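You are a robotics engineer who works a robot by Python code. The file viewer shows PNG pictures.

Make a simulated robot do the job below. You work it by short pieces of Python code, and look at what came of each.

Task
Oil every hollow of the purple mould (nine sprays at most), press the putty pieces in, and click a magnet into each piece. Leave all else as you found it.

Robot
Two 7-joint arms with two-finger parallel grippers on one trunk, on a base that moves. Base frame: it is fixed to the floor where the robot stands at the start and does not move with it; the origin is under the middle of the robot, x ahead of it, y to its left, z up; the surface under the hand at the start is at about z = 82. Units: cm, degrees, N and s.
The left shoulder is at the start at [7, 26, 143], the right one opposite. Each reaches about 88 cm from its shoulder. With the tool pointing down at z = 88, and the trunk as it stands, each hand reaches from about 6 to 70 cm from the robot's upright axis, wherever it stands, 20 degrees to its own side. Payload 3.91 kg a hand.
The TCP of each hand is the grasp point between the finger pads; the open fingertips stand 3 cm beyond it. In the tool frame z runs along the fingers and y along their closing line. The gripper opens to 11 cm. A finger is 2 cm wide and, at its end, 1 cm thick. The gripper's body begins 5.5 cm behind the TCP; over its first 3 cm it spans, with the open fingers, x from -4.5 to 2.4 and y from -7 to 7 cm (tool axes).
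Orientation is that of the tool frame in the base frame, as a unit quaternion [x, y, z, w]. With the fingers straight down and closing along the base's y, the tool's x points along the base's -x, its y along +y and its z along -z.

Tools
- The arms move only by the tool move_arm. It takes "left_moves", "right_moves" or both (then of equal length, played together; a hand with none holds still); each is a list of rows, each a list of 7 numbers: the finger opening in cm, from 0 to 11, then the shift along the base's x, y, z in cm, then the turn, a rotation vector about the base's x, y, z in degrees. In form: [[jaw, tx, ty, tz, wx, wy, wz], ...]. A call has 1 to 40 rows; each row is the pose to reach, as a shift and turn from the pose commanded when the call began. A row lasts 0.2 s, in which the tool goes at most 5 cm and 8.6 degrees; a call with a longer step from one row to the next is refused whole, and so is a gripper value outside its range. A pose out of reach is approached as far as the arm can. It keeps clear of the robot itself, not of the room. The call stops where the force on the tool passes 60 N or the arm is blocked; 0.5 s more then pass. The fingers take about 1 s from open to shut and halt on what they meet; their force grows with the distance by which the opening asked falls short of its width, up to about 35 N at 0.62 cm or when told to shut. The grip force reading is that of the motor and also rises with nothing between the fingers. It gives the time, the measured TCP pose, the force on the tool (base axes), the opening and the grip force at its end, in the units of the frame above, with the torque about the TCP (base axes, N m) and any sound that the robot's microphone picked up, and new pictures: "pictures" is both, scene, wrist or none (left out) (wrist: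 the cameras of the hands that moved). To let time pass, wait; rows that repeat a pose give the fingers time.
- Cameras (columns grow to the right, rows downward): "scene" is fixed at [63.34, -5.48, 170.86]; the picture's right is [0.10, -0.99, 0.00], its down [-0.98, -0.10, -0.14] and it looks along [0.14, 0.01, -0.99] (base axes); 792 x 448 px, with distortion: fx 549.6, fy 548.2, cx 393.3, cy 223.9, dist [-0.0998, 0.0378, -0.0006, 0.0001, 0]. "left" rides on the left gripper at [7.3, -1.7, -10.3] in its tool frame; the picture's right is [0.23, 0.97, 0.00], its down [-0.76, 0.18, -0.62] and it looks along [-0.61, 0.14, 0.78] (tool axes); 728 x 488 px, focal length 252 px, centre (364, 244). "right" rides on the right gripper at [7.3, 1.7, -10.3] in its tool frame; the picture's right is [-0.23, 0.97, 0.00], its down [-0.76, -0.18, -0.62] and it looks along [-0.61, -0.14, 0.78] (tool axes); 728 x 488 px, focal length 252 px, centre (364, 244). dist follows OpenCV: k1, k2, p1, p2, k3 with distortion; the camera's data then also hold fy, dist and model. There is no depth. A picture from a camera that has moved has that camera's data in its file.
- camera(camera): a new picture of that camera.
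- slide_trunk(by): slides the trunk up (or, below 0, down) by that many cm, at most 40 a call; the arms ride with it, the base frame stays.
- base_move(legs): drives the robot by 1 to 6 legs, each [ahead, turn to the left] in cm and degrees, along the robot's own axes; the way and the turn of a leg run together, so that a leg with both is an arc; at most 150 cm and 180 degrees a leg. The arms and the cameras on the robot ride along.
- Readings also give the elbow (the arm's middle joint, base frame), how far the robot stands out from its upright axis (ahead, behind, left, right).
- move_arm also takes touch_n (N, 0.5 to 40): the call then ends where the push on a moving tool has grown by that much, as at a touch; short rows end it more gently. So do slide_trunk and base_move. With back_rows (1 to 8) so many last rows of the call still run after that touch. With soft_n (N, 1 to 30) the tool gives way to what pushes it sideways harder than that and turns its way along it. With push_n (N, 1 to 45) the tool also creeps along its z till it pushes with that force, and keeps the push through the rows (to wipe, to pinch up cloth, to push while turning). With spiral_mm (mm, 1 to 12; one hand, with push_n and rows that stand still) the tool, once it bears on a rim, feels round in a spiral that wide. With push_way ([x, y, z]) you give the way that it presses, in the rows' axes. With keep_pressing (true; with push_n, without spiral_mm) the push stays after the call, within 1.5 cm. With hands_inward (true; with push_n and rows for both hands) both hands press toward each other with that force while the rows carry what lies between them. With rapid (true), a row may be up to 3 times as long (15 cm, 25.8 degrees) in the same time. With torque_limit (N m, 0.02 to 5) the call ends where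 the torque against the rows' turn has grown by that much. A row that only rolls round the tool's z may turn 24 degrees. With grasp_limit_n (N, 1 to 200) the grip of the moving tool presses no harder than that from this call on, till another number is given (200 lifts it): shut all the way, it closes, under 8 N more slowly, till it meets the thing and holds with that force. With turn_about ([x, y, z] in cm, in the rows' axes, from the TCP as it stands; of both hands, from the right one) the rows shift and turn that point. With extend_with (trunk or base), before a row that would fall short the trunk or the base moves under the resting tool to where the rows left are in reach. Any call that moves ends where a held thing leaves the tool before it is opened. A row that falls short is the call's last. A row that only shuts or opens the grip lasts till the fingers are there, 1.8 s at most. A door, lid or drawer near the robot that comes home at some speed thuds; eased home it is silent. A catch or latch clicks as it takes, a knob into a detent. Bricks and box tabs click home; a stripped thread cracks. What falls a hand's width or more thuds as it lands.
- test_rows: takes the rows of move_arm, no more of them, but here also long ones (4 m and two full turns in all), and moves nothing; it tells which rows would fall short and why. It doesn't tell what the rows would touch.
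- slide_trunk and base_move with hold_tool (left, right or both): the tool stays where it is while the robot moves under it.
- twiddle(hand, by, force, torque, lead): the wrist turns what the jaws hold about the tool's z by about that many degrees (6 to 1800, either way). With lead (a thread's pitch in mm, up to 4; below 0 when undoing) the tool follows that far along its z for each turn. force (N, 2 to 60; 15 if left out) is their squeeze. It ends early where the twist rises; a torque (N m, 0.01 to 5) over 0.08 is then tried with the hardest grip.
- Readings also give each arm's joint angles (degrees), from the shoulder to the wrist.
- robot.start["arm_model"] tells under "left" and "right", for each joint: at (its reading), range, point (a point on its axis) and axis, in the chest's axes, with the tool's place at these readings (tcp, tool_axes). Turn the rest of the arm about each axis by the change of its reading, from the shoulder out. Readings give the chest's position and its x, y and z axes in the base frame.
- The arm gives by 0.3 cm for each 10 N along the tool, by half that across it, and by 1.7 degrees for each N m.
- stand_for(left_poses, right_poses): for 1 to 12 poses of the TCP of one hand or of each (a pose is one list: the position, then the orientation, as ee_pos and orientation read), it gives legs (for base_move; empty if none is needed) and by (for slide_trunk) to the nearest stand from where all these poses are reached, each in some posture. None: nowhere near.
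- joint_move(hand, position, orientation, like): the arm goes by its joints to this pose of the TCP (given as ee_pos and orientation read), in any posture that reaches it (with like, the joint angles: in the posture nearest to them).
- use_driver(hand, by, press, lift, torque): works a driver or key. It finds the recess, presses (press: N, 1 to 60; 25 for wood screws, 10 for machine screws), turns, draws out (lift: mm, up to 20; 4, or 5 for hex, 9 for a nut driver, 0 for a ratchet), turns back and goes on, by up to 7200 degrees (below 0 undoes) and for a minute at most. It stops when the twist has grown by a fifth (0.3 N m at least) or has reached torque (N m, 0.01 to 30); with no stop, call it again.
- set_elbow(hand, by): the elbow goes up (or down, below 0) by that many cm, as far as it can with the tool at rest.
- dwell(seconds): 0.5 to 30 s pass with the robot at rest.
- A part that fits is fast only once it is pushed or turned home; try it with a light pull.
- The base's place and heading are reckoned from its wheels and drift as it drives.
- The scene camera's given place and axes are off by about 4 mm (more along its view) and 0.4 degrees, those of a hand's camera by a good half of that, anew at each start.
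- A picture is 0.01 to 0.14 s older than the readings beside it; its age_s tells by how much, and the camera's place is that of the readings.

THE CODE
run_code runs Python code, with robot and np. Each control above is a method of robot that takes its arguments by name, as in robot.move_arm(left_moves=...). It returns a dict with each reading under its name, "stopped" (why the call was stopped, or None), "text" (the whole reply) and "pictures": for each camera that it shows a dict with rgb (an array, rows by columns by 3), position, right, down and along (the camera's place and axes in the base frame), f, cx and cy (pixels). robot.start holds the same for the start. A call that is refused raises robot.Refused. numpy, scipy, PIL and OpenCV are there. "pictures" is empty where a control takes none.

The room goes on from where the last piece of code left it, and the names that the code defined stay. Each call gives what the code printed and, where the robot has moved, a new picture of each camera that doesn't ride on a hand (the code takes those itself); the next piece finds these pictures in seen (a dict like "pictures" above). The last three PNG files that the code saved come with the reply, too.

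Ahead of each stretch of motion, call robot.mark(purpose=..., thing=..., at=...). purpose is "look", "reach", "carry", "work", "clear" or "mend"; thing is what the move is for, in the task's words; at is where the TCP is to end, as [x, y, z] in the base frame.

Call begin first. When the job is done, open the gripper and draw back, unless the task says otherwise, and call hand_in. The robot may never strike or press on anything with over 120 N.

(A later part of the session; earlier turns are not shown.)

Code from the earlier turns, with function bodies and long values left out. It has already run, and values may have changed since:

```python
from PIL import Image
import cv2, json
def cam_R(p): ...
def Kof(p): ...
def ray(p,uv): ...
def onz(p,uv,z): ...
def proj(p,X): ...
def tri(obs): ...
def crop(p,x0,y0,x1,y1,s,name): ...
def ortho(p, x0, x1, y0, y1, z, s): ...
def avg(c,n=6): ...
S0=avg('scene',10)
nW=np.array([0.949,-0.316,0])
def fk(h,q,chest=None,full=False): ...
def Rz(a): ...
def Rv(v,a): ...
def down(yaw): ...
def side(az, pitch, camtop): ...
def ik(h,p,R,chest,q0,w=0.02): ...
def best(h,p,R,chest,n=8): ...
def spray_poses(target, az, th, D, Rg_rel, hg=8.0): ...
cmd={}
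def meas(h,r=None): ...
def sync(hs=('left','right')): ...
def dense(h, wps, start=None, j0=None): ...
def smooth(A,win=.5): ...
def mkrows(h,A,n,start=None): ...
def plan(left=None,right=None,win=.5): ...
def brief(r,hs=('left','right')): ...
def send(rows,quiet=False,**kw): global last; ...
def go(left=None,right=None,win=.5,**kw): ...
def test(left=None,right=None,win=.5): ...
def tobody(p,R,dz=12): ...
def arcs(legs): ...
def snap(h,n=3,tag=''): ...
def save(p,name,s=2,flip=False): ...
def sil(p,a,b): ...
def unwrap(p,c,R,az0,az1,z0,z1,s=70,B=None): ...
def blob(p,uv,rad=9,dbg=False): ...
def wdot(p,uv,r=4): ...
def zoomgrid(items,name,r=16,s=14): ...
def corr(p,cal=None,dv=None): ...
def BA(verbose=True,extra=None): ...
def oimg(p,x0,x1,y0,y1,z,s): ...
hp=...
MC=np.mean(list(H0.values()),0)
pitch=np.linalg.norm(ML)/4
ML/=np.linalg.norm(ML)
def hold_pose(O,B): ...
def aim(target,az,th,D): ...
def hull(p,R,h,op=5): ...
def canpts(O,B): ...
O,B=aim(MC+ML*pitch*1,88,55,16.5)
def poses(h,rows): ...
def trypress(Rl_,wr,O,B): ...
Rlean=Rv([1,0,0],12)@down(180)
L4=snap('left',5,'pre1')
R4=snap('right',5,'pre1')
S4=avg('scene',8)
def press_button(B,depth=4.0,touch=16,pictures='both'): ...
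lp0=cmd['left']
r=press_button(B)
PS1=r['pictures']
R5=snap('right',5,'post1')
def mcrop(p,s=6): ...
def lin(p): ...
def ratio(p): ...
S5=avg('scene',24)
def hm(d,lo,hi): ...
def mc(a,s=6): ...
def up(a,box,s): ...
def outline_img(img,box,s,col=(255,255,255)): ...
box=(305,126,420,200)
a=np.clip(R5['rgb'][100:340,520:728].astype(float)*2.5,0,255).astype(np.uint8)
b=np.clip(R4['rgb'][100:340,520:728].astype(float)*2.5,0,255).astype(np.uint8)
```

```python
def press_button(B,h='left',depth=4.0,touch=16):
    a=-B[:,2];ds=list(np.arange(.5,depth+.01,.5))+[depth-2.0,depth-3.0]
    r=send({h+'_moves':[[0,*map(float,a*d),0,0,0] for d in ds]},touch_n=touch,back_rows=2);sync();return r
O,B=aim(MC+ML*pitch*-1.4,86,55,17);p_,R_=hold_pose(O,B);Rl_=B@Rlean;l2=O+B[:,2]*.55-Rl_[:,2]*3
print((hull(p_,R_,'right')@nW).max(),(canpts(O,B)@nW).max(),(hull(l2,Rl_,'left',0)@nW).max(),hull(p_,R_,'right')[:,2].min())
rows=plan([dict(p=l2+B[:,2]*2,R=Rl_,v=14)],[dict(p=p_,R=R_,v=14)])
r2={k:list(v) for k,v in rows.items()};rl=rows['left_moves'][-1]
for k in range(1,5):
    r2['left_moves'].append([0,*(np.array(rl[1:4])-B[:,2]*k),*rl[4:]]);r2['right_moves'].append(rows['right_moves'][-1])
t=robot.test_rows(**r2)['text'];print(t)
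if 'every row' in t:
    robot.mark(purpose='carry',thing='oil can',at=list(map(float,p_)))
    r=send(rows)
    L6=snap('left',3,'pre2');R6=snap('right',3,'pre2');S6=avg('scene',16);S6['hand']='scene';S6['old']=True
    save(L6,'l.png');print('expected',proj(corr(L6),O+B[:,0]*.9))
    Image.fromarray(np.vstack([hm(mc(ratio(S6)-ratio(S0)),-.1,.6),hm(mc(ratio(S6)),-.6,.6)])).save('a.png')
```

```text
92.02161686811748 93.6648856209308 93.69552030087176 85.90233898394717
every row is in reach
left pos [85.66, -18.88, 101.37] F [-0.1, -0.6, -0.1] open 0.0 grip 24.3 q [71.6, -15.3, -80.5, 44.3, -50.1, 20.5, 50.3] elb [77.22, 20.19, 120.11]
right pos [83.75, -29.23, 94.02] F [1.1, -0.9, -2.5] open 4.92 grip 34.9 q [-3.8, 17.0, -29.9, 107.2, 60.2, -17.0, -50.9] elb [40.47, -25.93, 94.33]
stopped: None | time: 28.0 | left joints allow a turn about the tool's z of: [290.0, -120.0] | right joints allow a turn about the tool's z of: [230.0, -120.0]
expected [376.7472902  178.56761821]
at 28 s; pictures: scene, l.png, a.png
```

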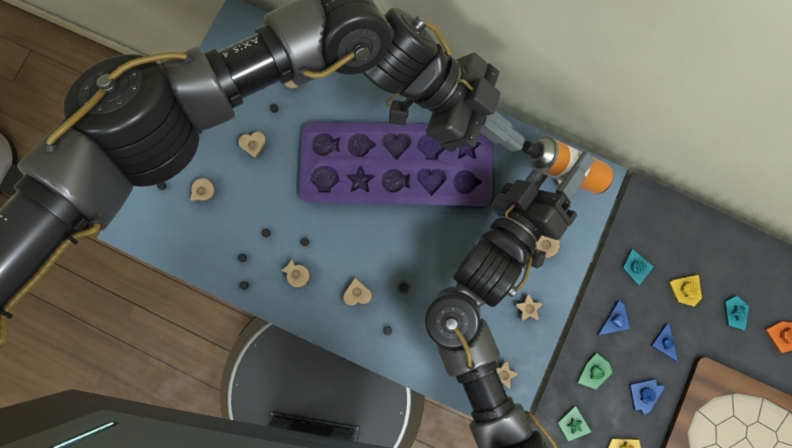

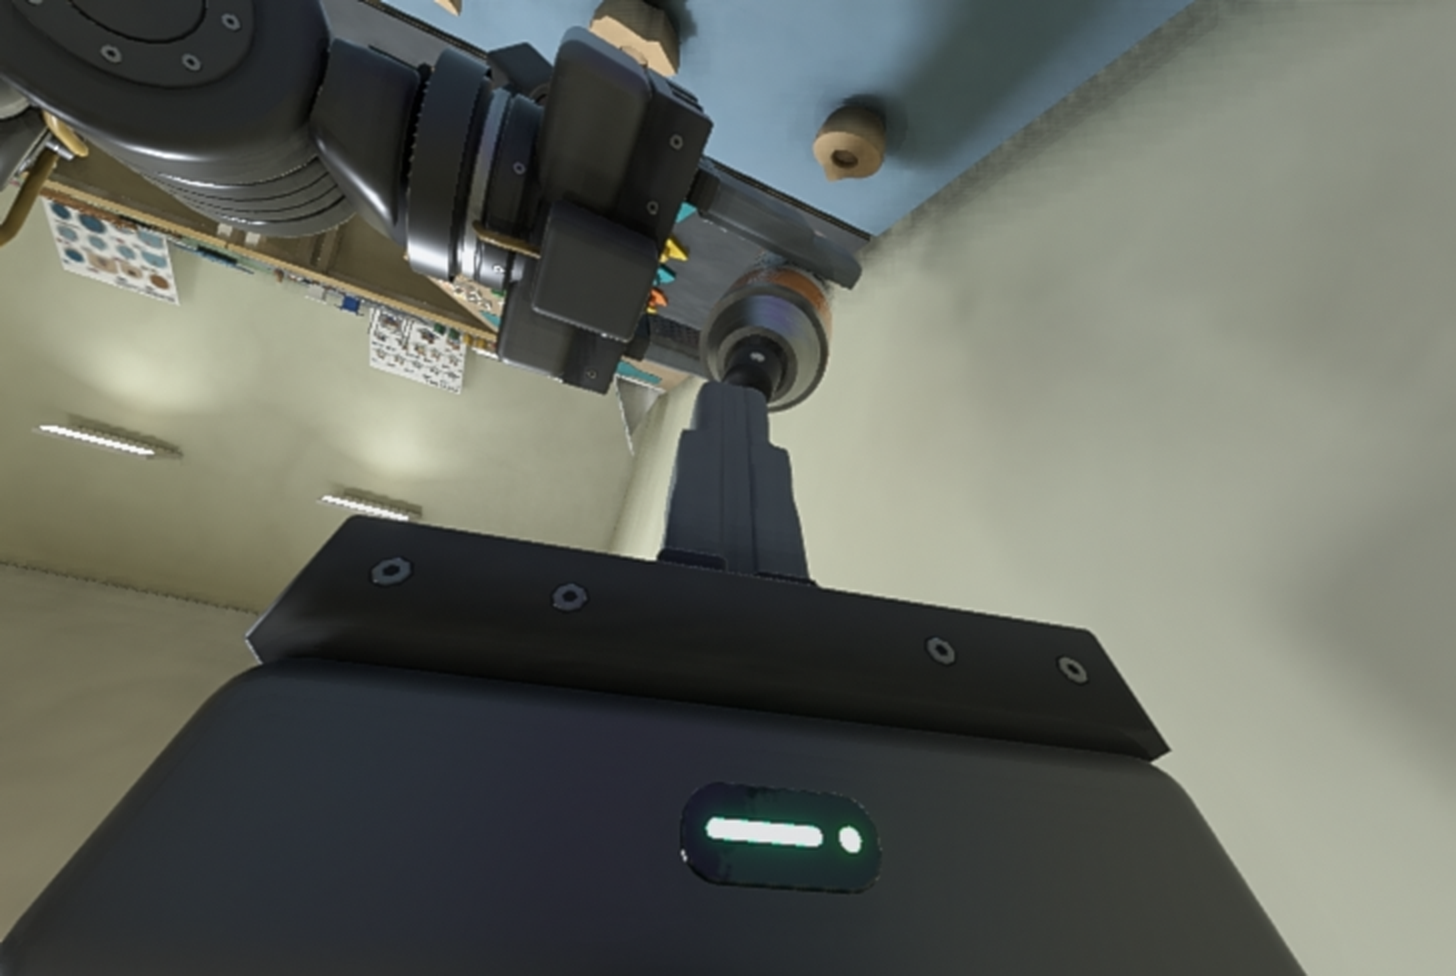

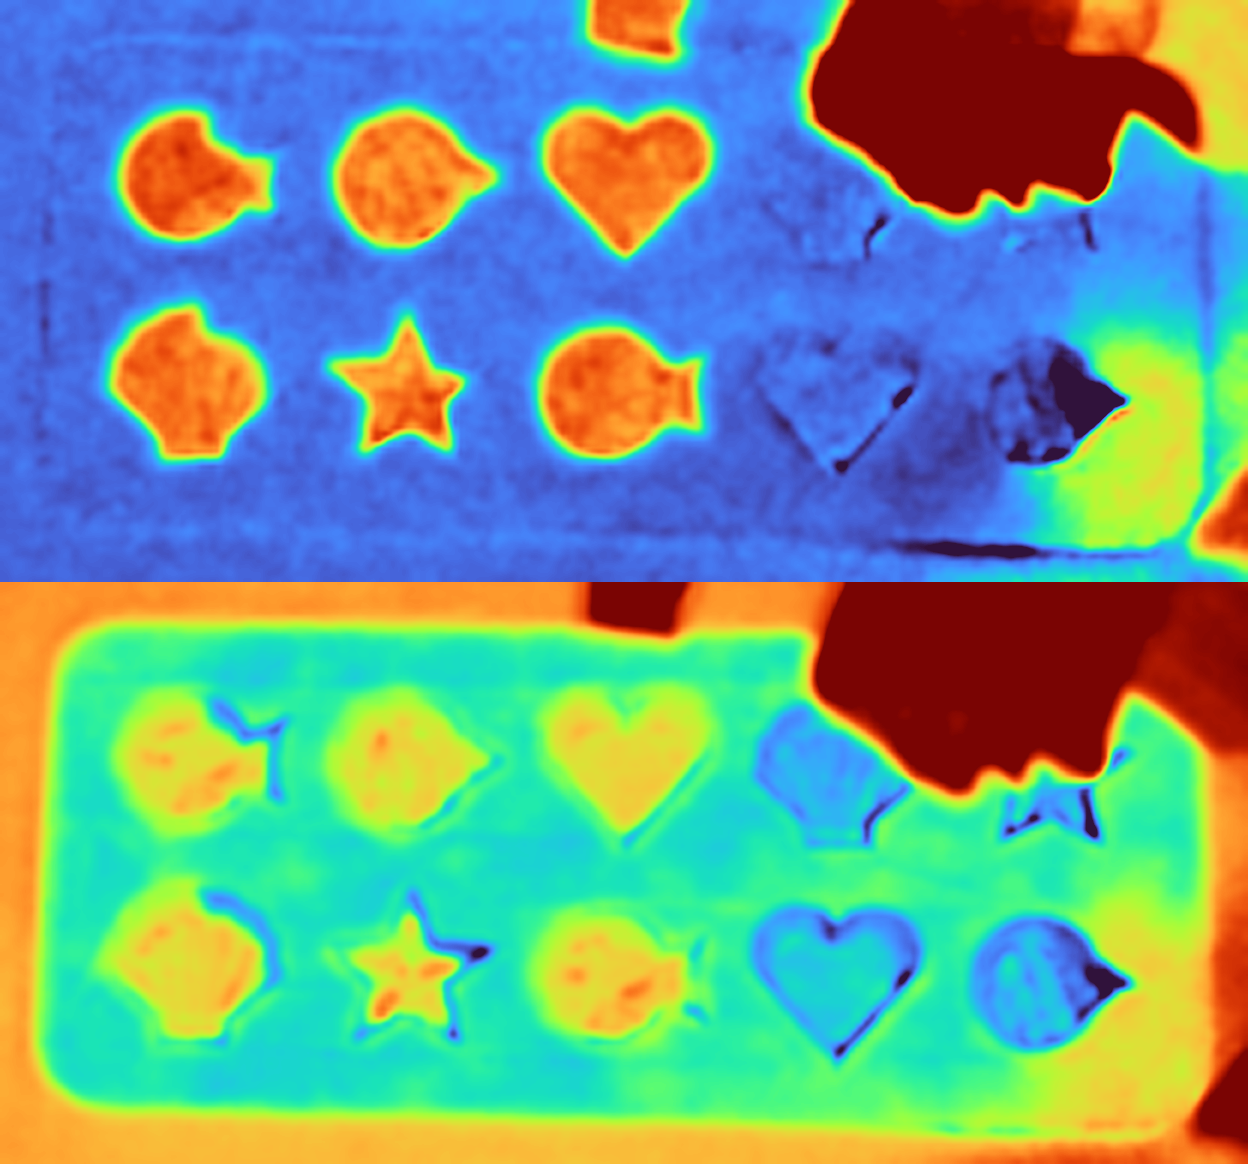

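```python
MA=np.array([ML[1],-ML[0],0]);ML[2]=0
def spray_pose(col,az=87,th=58.5,db=-2.6,z=99.,da=0):
    B=Rz(az)@Rv([0,1,0],th);N=MC+ML*(pitch*col+db)+MA*da;N[2]=z;O=N-B[:,0]*.9
    p_,R_=hold_pose(O,B);Rl_=B@Rlean;l2=O+B[:,2]*.55-Rl_[:,2]*3
    return O,B,p_,R_,l2,Rl_
def spray(col,no,**kw):
    O,B,p_,R_,l2,Rl_=spray_pose(col,**kw)
    print('u',(hull(p_,R_,'right')@nW).max().round(1),(canpts(O,B)@nW).max().round(1),(hull(l2,Rl_,'left',0)@nW).max().round(1),'low',hull(p_,R_,'right')[:,2].min().round(1))
    rows=plan([dict(p=l2+B[:,2]*2,R=Rl_,v=14)],[dict(p=p_,R=R_,v=14)],win=.4)
    r2={k:list(v) for k,v in rows.items()};rl=rows['left_moves'][-1]
    for k in range(1,5):
        r2['left_moves'].append([0,*(np.array(rl[1:4])-B[:,2]*k),*rl[4:]]);r2['right_moves'].append(rows['right_moves'][-1])
    t=robot.test_rows(**r2)['text'];assert 'every row' in t,t
    robot.mark(purpose='carry',thing='oil can',at=list(map(float,p_)))
    r=send(rows,quiet=True);assert not r['stopped']
    robot.mark(purpose='work',thing='button of the oil can (spray %d)'%no,at=list(map(float,l2-B[:,2]*.4)))
    return press_button(B)
def scene(n=16):
    s=avg('scene',n);s['hand']='scene';s['old']=True;return s
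def oilmap(s,name='a.png'): Image.fromarray(np.vstack([hm(mc(ratio(s)-ratio(S0)),-.1,.6),hm(mc(ratio(s)),-.6,.6)])).save(name)
r=spray(-2,2)
S7=scene();oilmap(S7);L7=snap('left',4,'post2');save(L7,'l.png');R7=snap('right',4,'post2');save(R7,'r.png')
```

```text
u 92.1 93.9 93.4 low 87.8
left pos [86.94, -14.82, 102.97] F [0.1, 0.3, 0.5] open 0.0 grip 23.9 q [69.1, -6.1, -74.8, 56.8, -51.2, 16.8, 50.8] elb [78.75, 26.21, 118.37]
stopped: None | time: 32.2 | left joints allow a turn about the tool's z of: [280.0, -150.0] | a touch in row 8; it went on from row 9 | heard: click
at 32 s; pictures: scene, a.png, l.png, r.png
```

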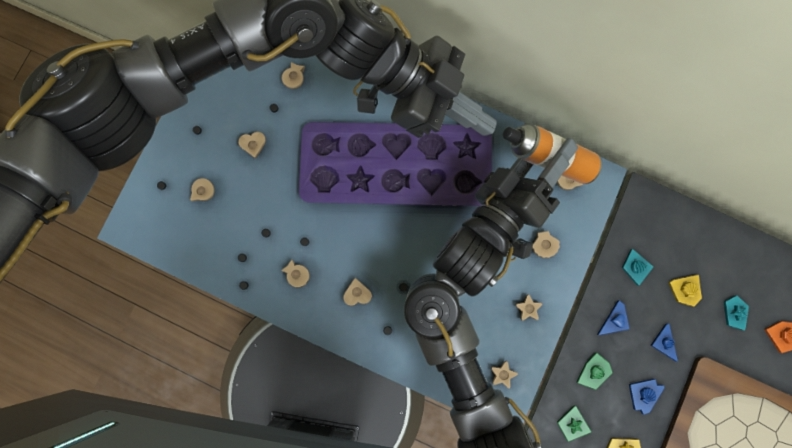

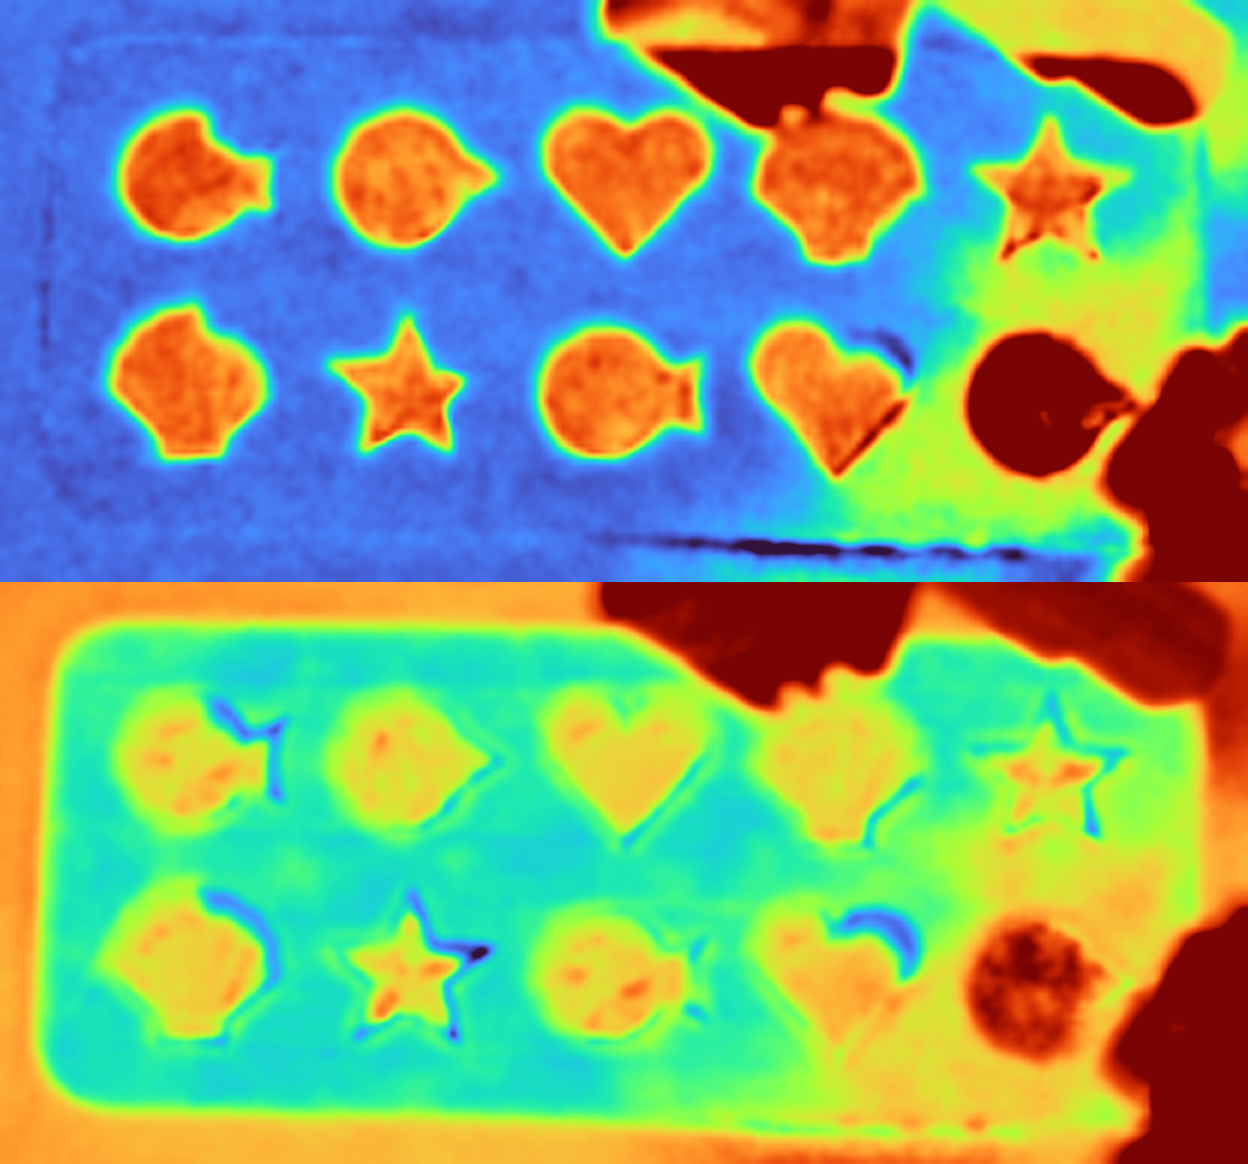

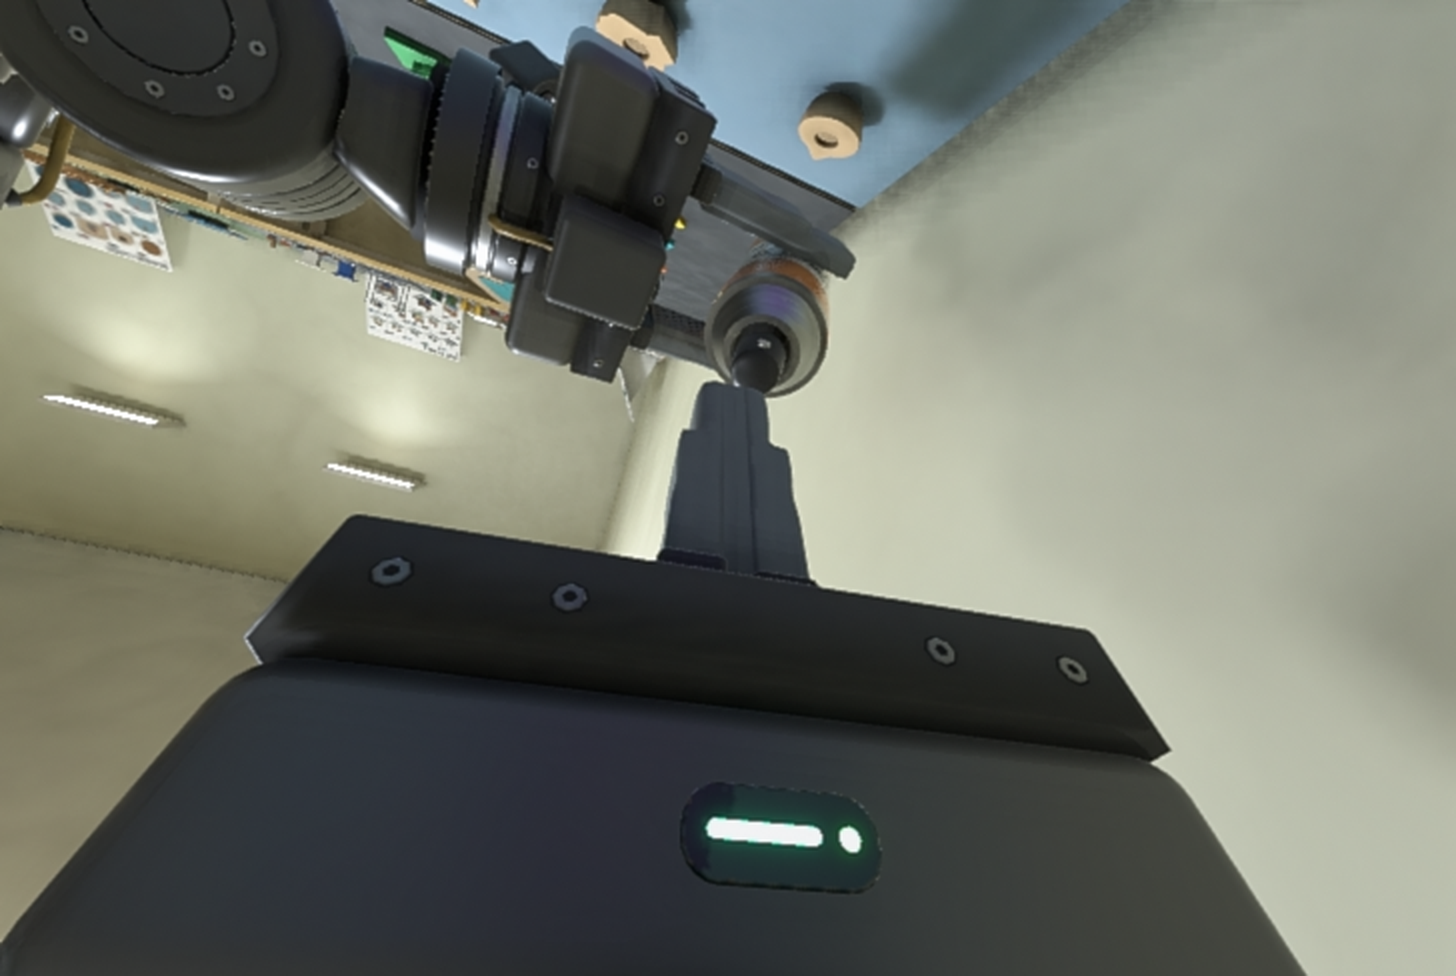

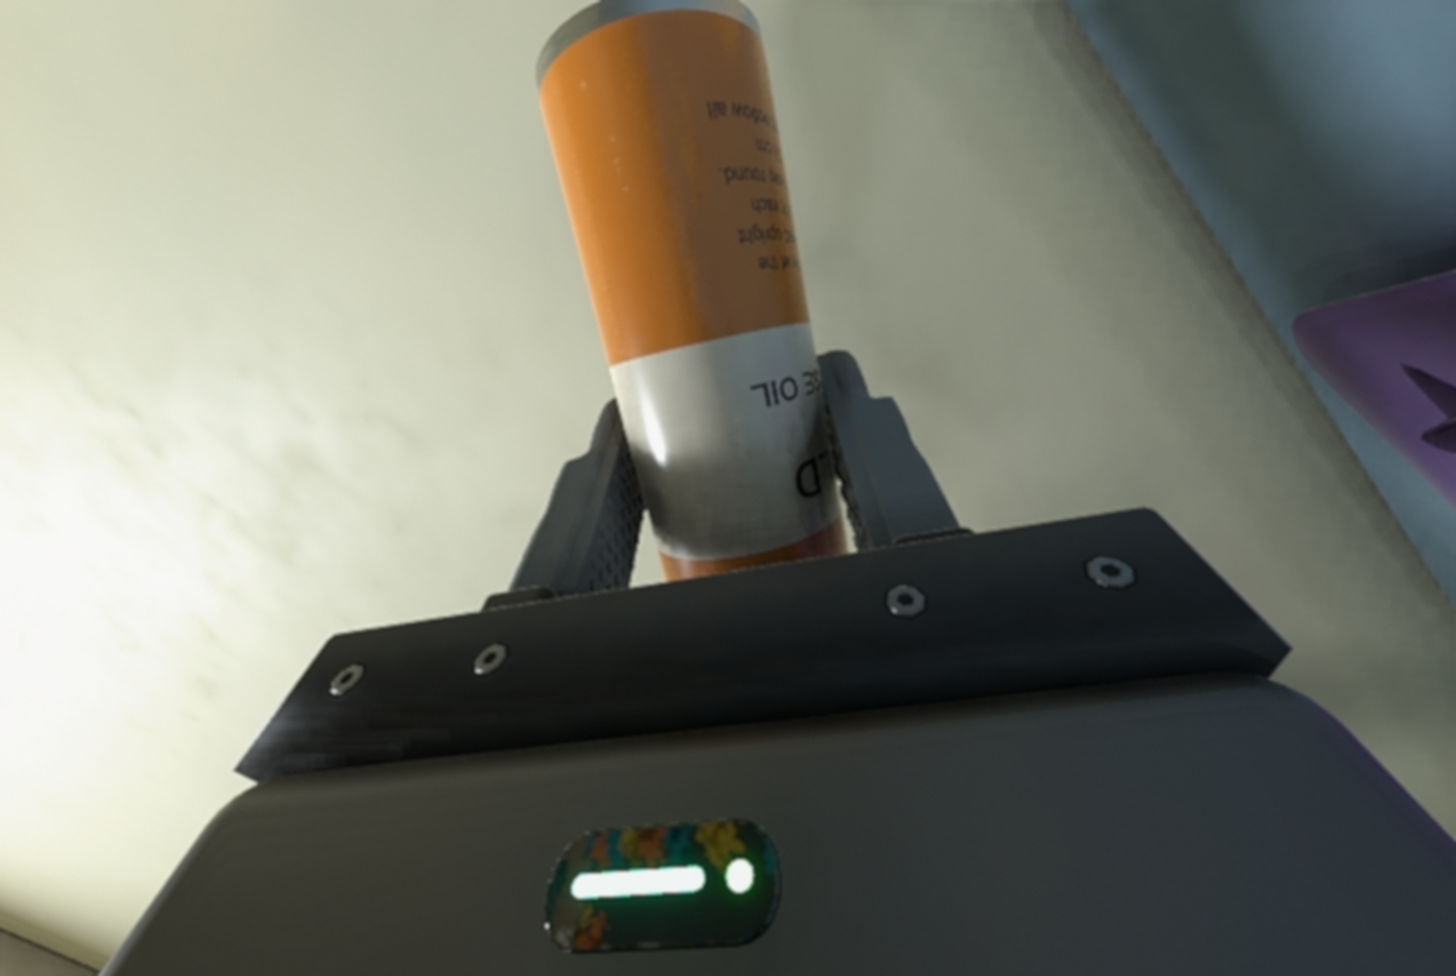

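```python
r=spray(-1,3)
S8=scene();oilmap(S8);L8=snap('left',8,'post3');save(L8,'l.png');R8=snap('right',4,'post3')
```

```text
u 89.9 91.7 91.1 low 87.8
left pos [86.23, -10.62, 101.64] F [-0.2, 0.5, 0.0] open 0.0 grip 24.5 q [65.8, 0.5, -73.0, 65.4, -52.3, 14.2, 50.6] elb [78.51, 30.43, 116.18]
stopped: None | time: 36.6 | left joints allow a turn about the tool's z of: [280.0, -140.0] | a touch in row 9; it went on from row 10 | heard: click
at 37 s; pictures: scene, a.png, l.png
```

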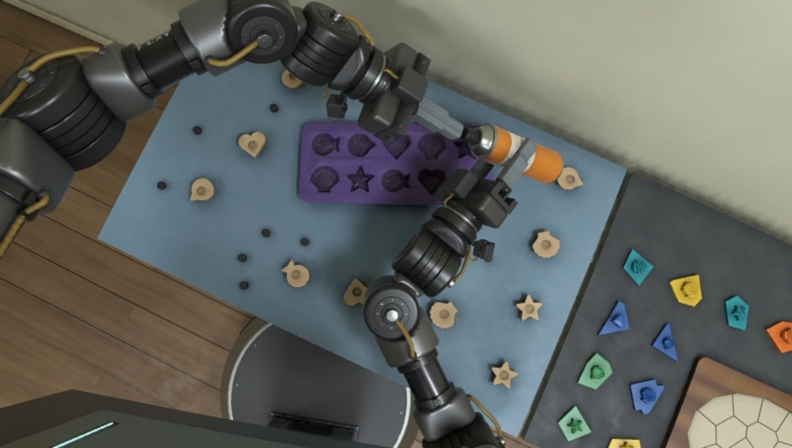

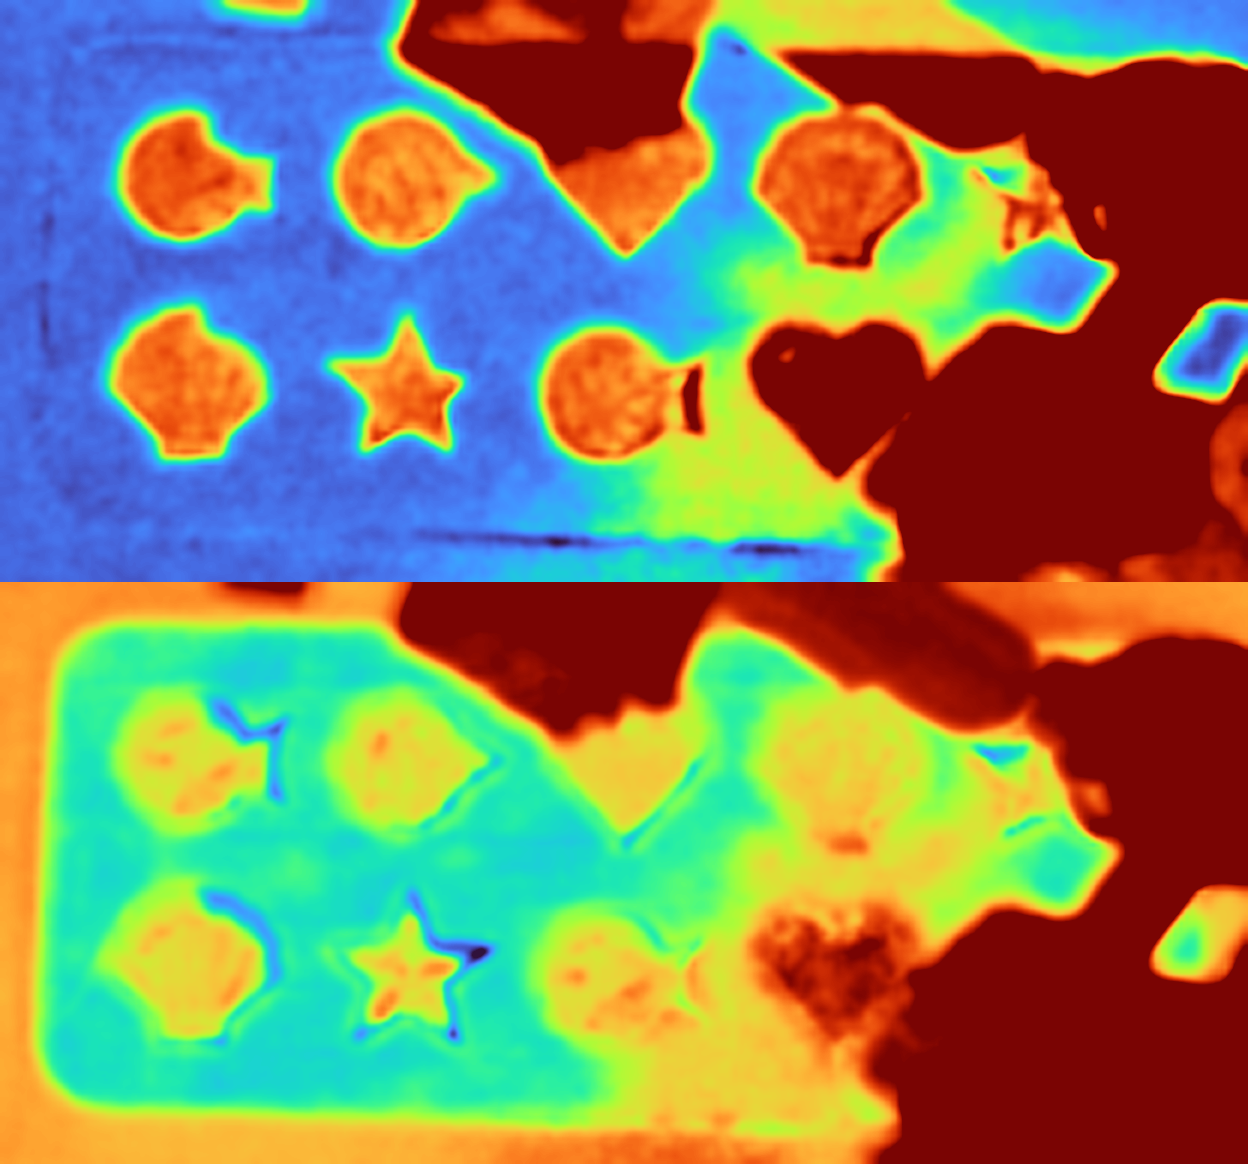

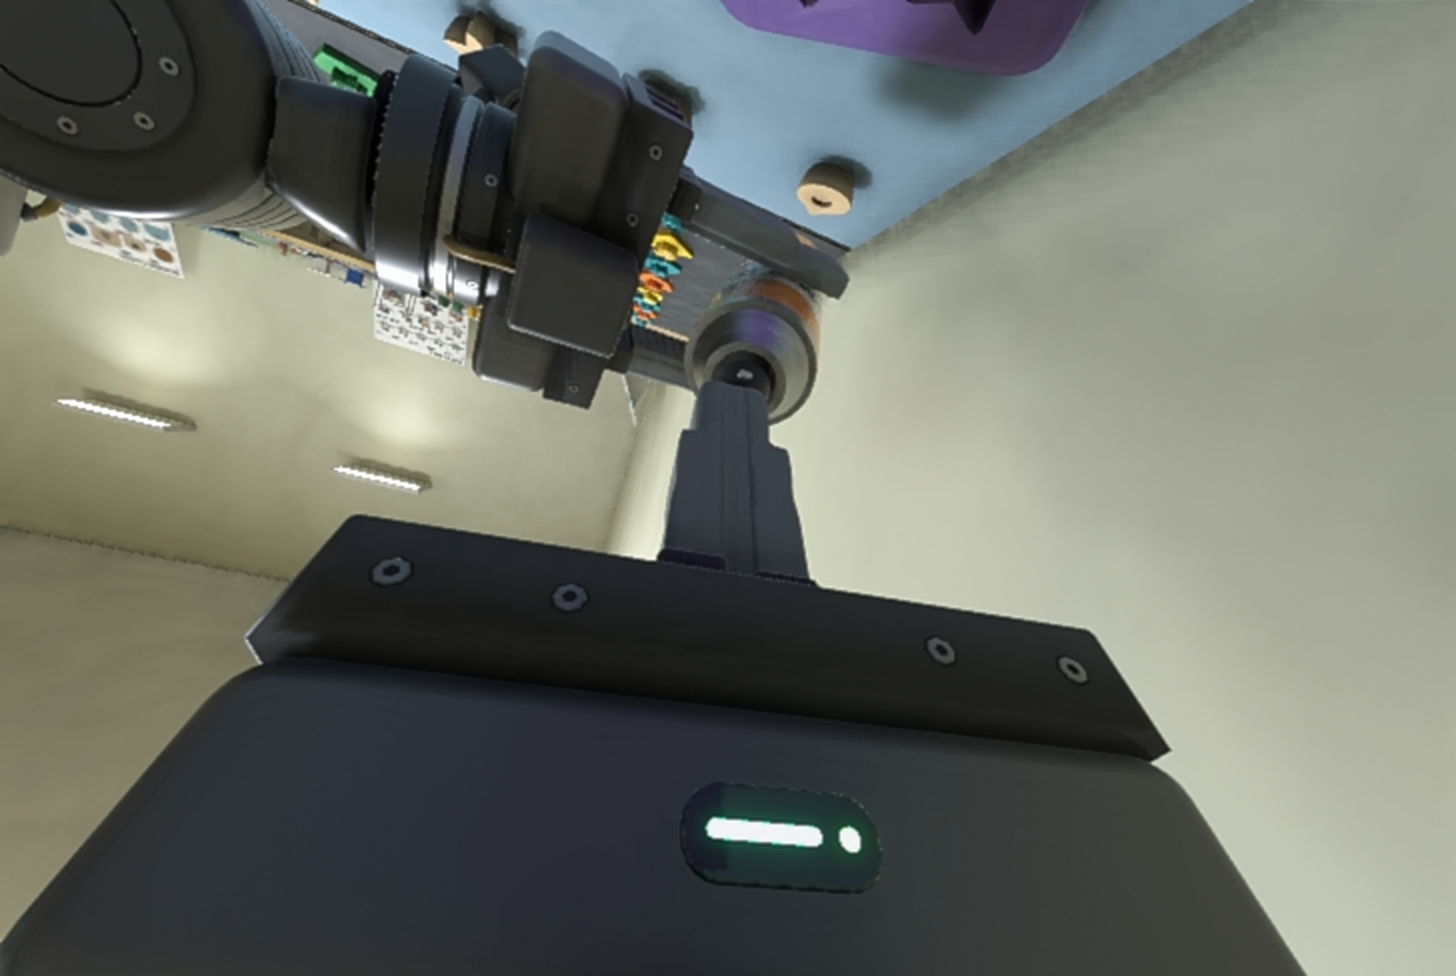

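```python
r=spray(0,4)
S9=scene();oilmap(S9);L9=snap('left',8,'post4');R9=snap('right',4,'post4')
def lcrop(p,box,s,name,g=2.2):
    x0,y0,x1,y1=box;a=np.clip(up(p['rgb'],box,s)*g,0,255).astype(np.uint8);b=hm(up(ratio(p),box,s),-.8,.6)
    Image.fromarray(np.vstack([a,b])).save(name)
lcrop(L9,(340,0,580,110),6,'b.png');lcrop(L4,(340,0,580,110),6,'c.png')
```

```text
u 87.6 89.5 88.9 low 87.8
left pos [85.91, -5.1, 101.95] F [0.1, 0.4, -0.1] open 0.0 grip 23.8 q [63.9, 8.9, -70.3, 75.6, -55.0, 13.2, 51.1] elb [78.64, 36.17, 115.23]
stopped: None | time: 40.9 | left joints allow a turn about the tool's z of: [270.0, -130.0] | a touch in row 9; it went on from row 10 | heard: click
at 41 s; pictures: scene, a.png, b.png, c.png
```

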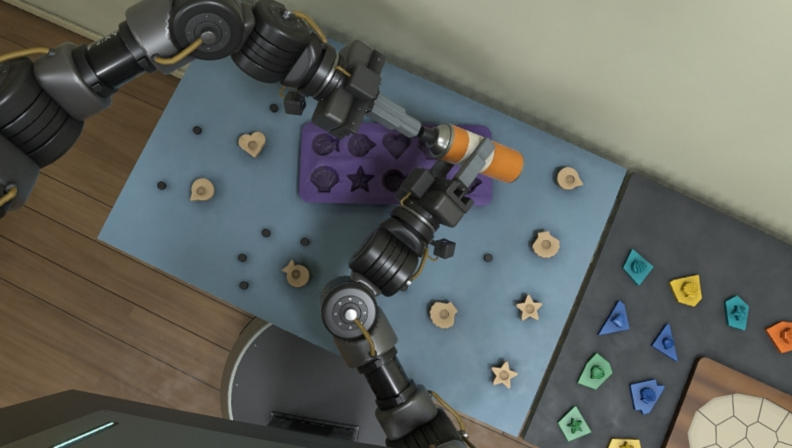

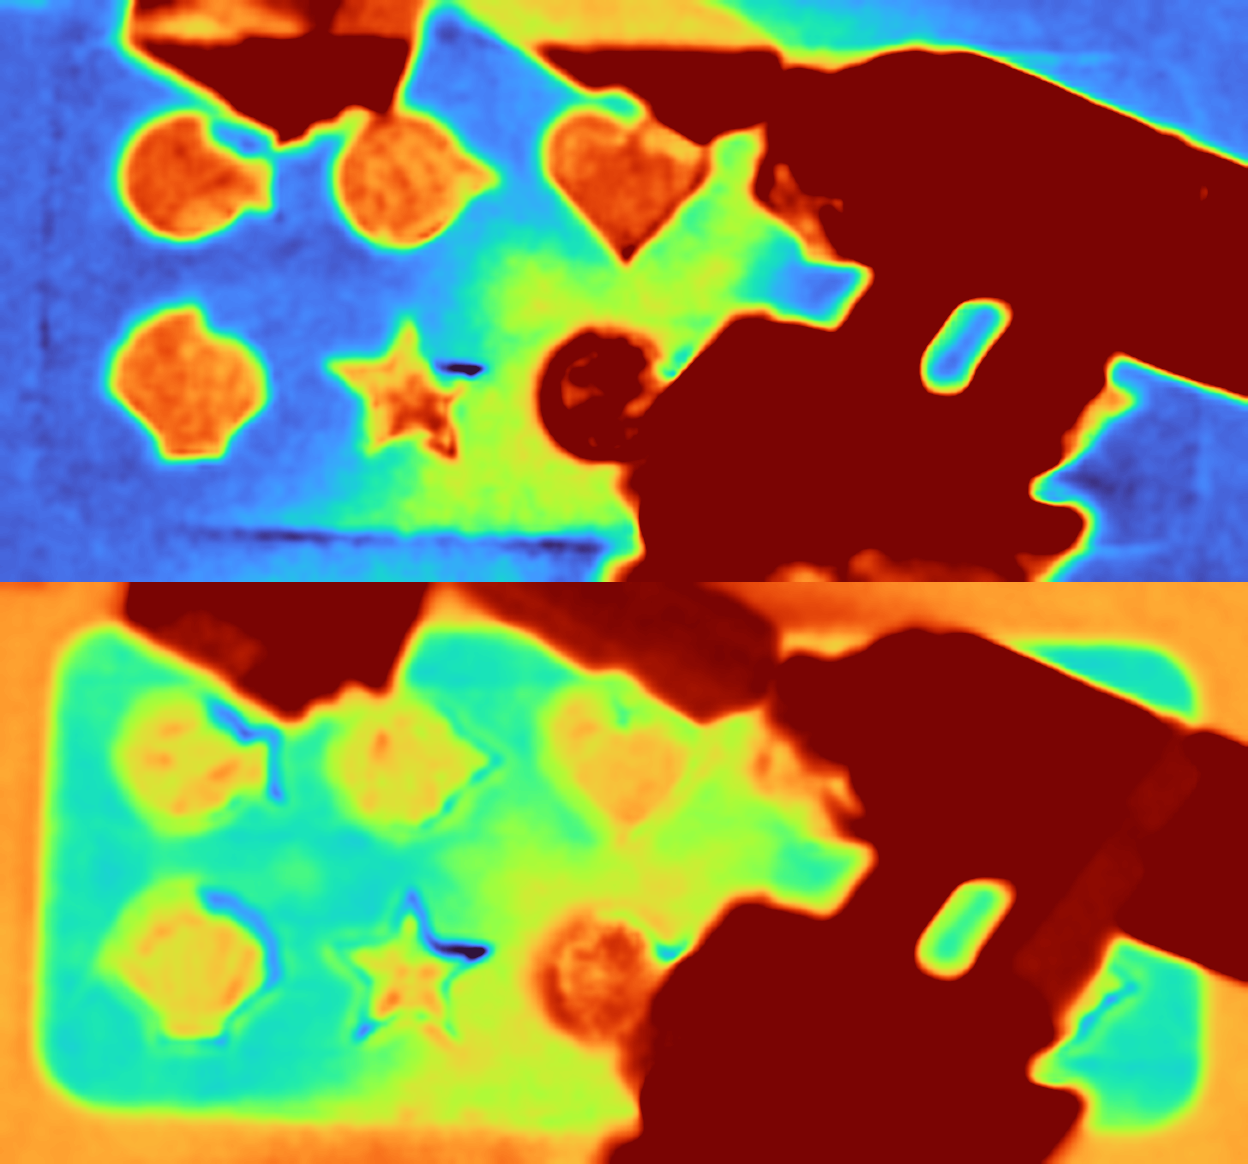

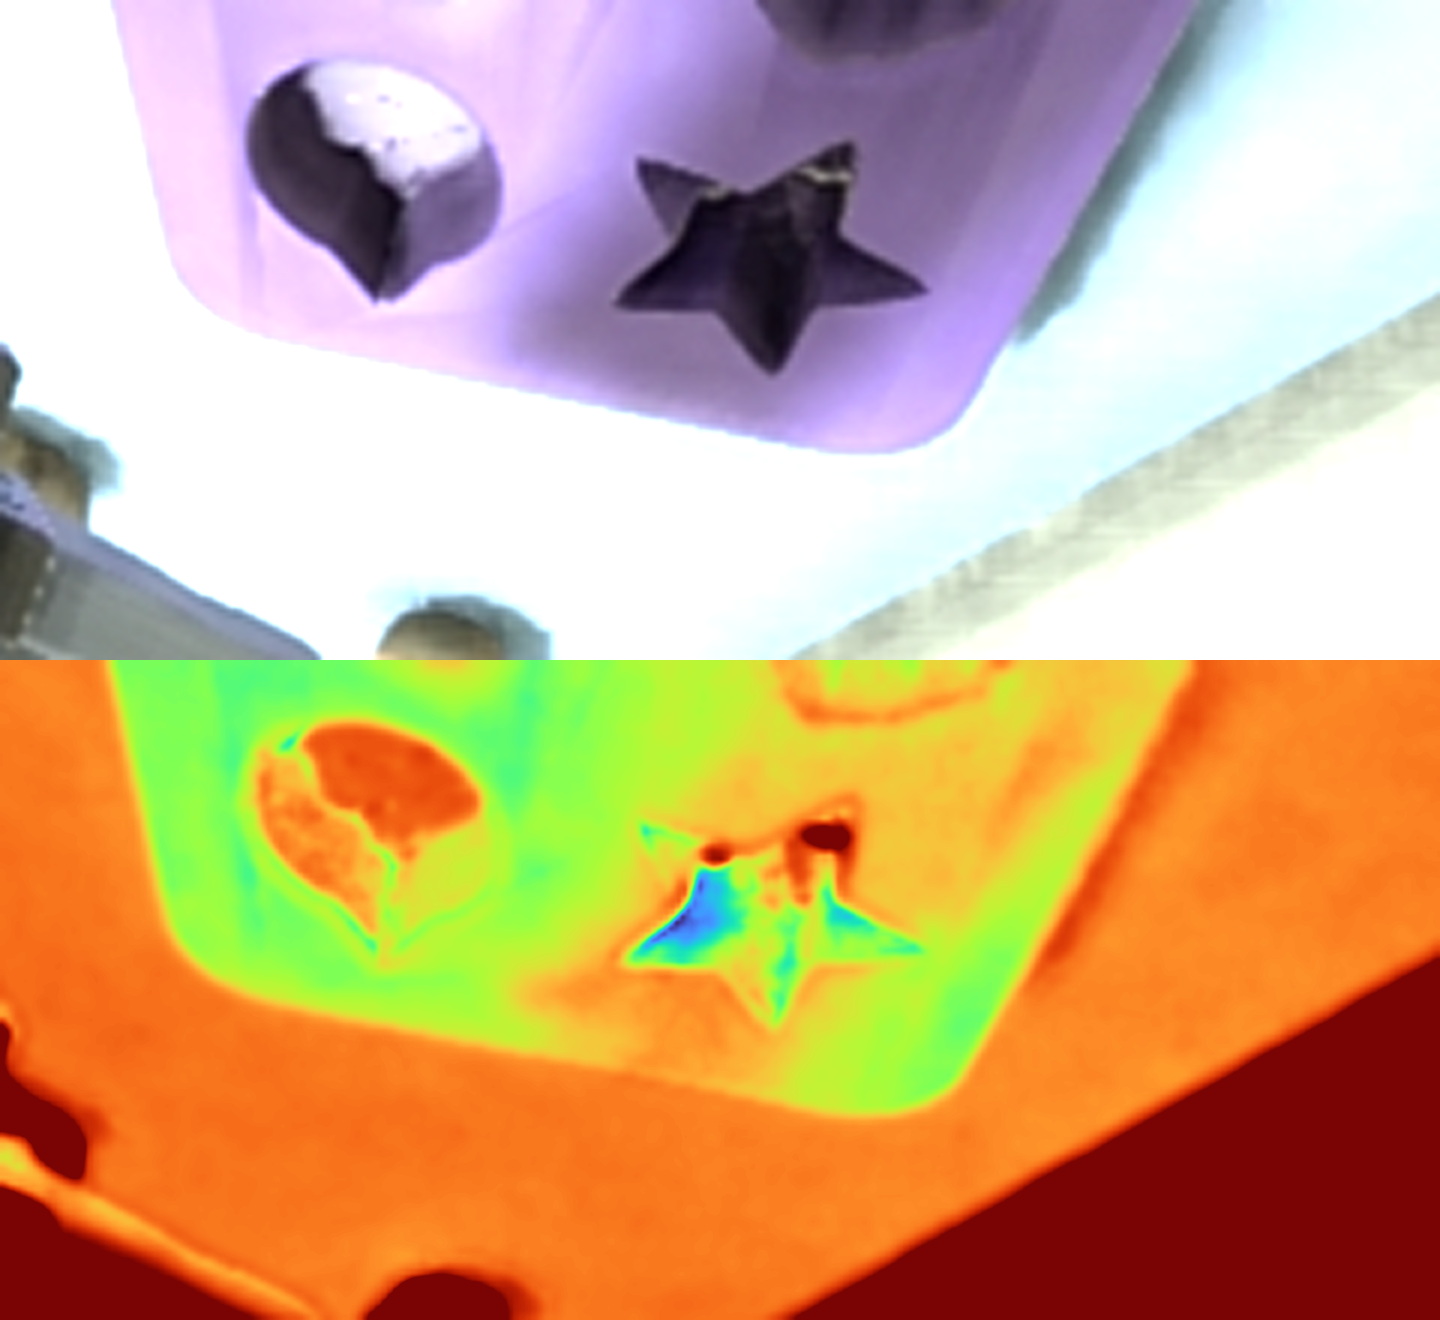

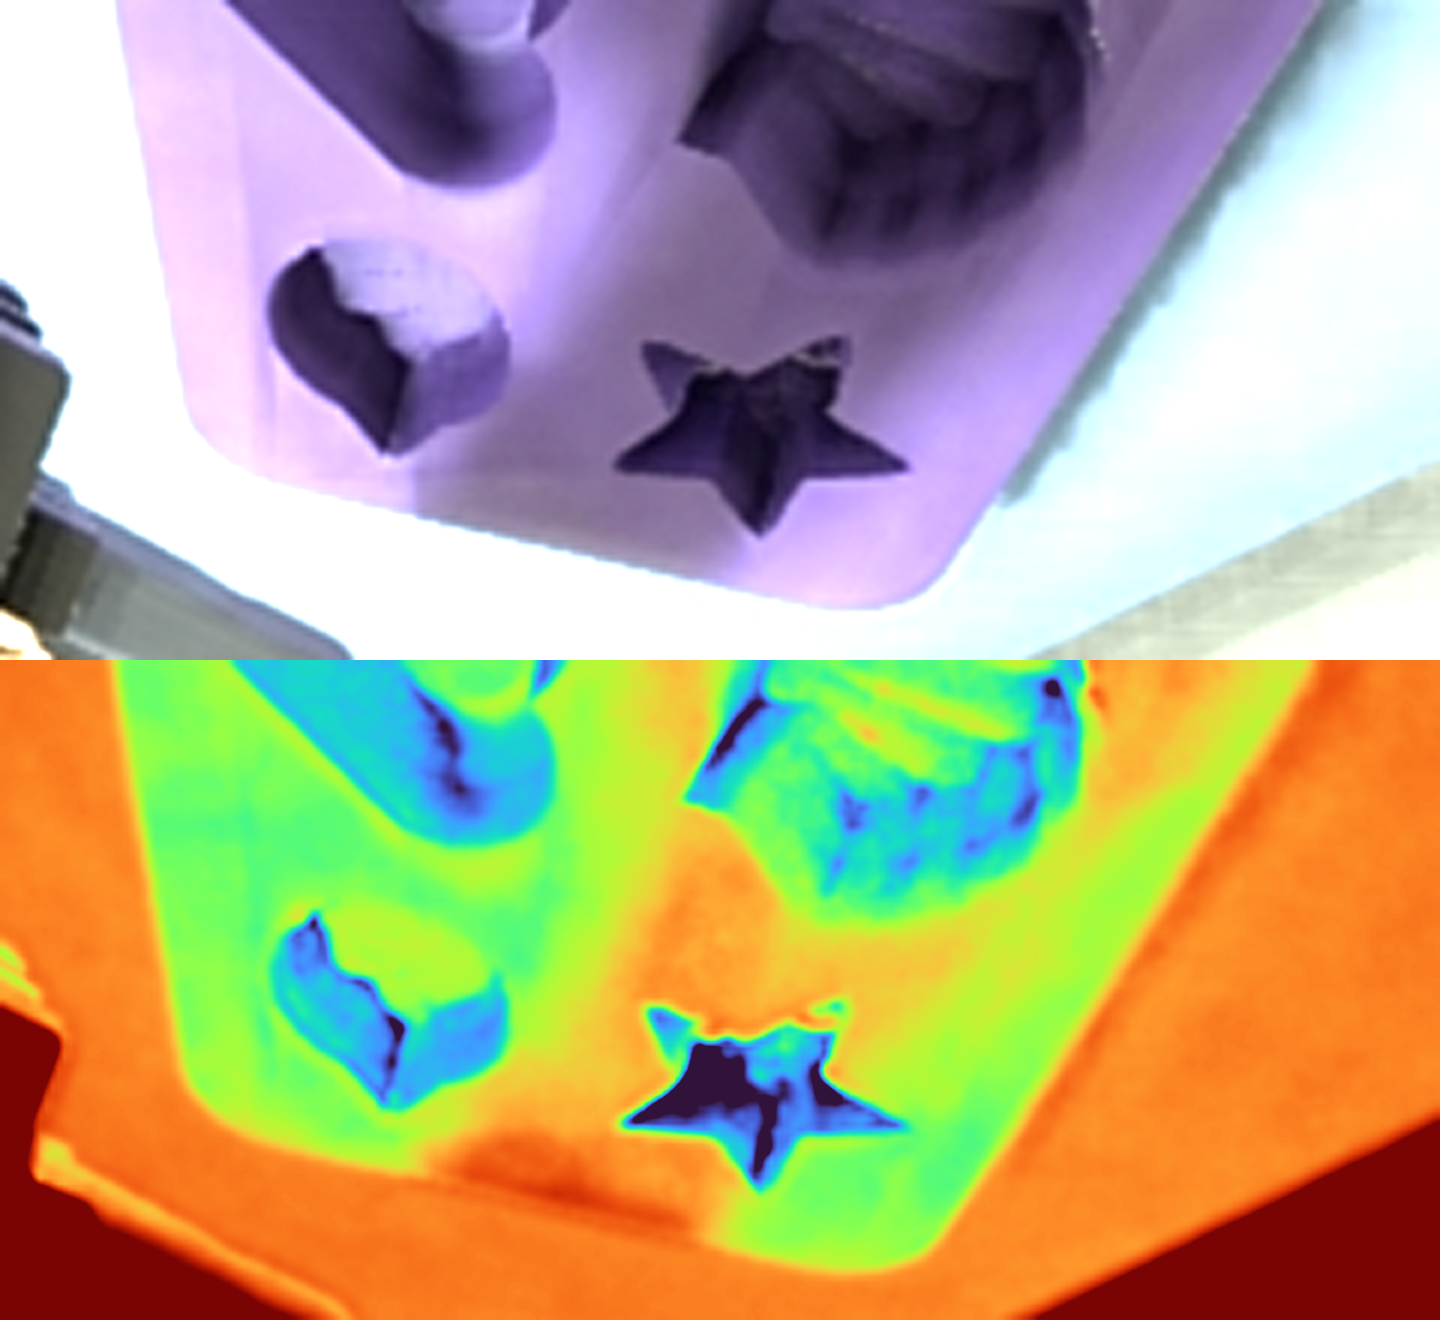

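```python
r=spray(1,5)
S10=scene();L10=snap('left',8,'post5');R10=snap('right',4,'post5')
r=spray(2,6)
S11=scene();L11=snap('left',8,'post6');R11=snap('right',4,'post6')
oilmap(S11);lcrop(L11,(330,0,600,150),5,'b.png',1.8);lcrop(L10,(330,0,600,150),5,'c.png',1.8)
```

```text
u 85.4 87.2 86.7 low 87.8
left pos [85.75, 2.66, 102.56] F [0.1, 0.1, 0.5] open 0.0 grip 24.3 q [61.7, 19.8, -66.6, 86.4, -57.9, 14.3, 52.7] elb [77.75, 43.3, 114.45]
stopped: None | time: 45.5 | left joints allow a turn about the tool's z of: [260.0, -130.0] | a touch in row 8; it went on from row 9 | heard: click
u 83.1 85.0 84.4 low 87.8
Traceback (most recent call last):
  File "code28", line 4, in <module>
    r=spray(2,6)
  File "code25", line 14, in spray
    t=robot.test_rows(**r2)['text'];assert 'every row' in t,t
                                           ^^^^^^^^^^^^^^^^
AssertionError: right hand would fall short: row 3, 4, 5, 6, 7, 8, 9 (row 3: the arm would meet the robot's body; short by 2.2 cm and 0.0 degrees; no clear posture reaches the last pose from here; it does with the base -20.0 cm ahead and 0.0 to the left; it does with the tool turned by [2.0, 2.0, 15.0] degrees about the base axes; with extend_with the robot looks for a place from which the rows are in reach)
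at 45 s; pictures: scene
```

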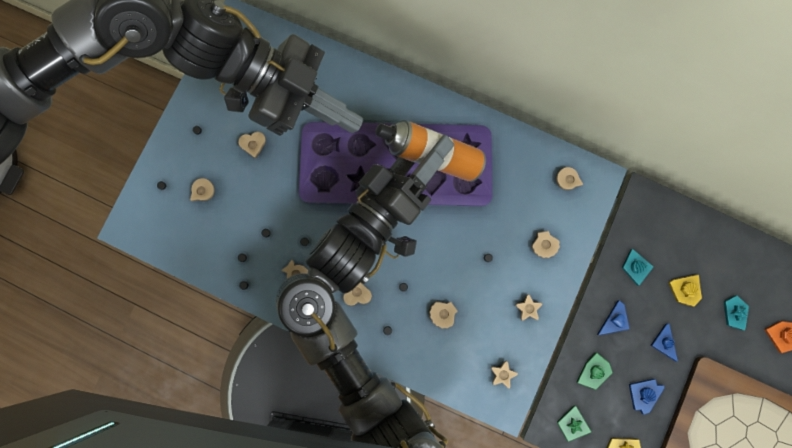

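```python
for az in (97,100,103):
    try:
        r=spray(2,6,az=az);print('az',az);break
    except AssertionError as e: print(az,str(e)[:120])
S11=scene();L11=snap('left',8,'post6');R11=snap('right',4,'post6')
oilmap(S11);lcrop(L11,(330,0,600,150),5,'b.png',1.8);lcrop(L10,(330,0,600,150),5,'c.png',1.8)
```

```text
u 83.9 87.3 83.2 low 87.8
left pos [84.16, 8.34, 102.61] F [0.8, 0.3, -0.5] open 0.0 grip 24.1 q [54.8, 30.4, -60.9, 102.1, -54.8, 5.5, 61.0] elb [73.96, 50.12, 112.67]
stopped: None | time: 50.0 | left joints allow a turn about the tool's z of: [240.0, -120.0] | a touch in row 8; it went on from row 9 | heard: click
az 97
at 50 s; pictures: scene, a.png, b.png, c.png
```

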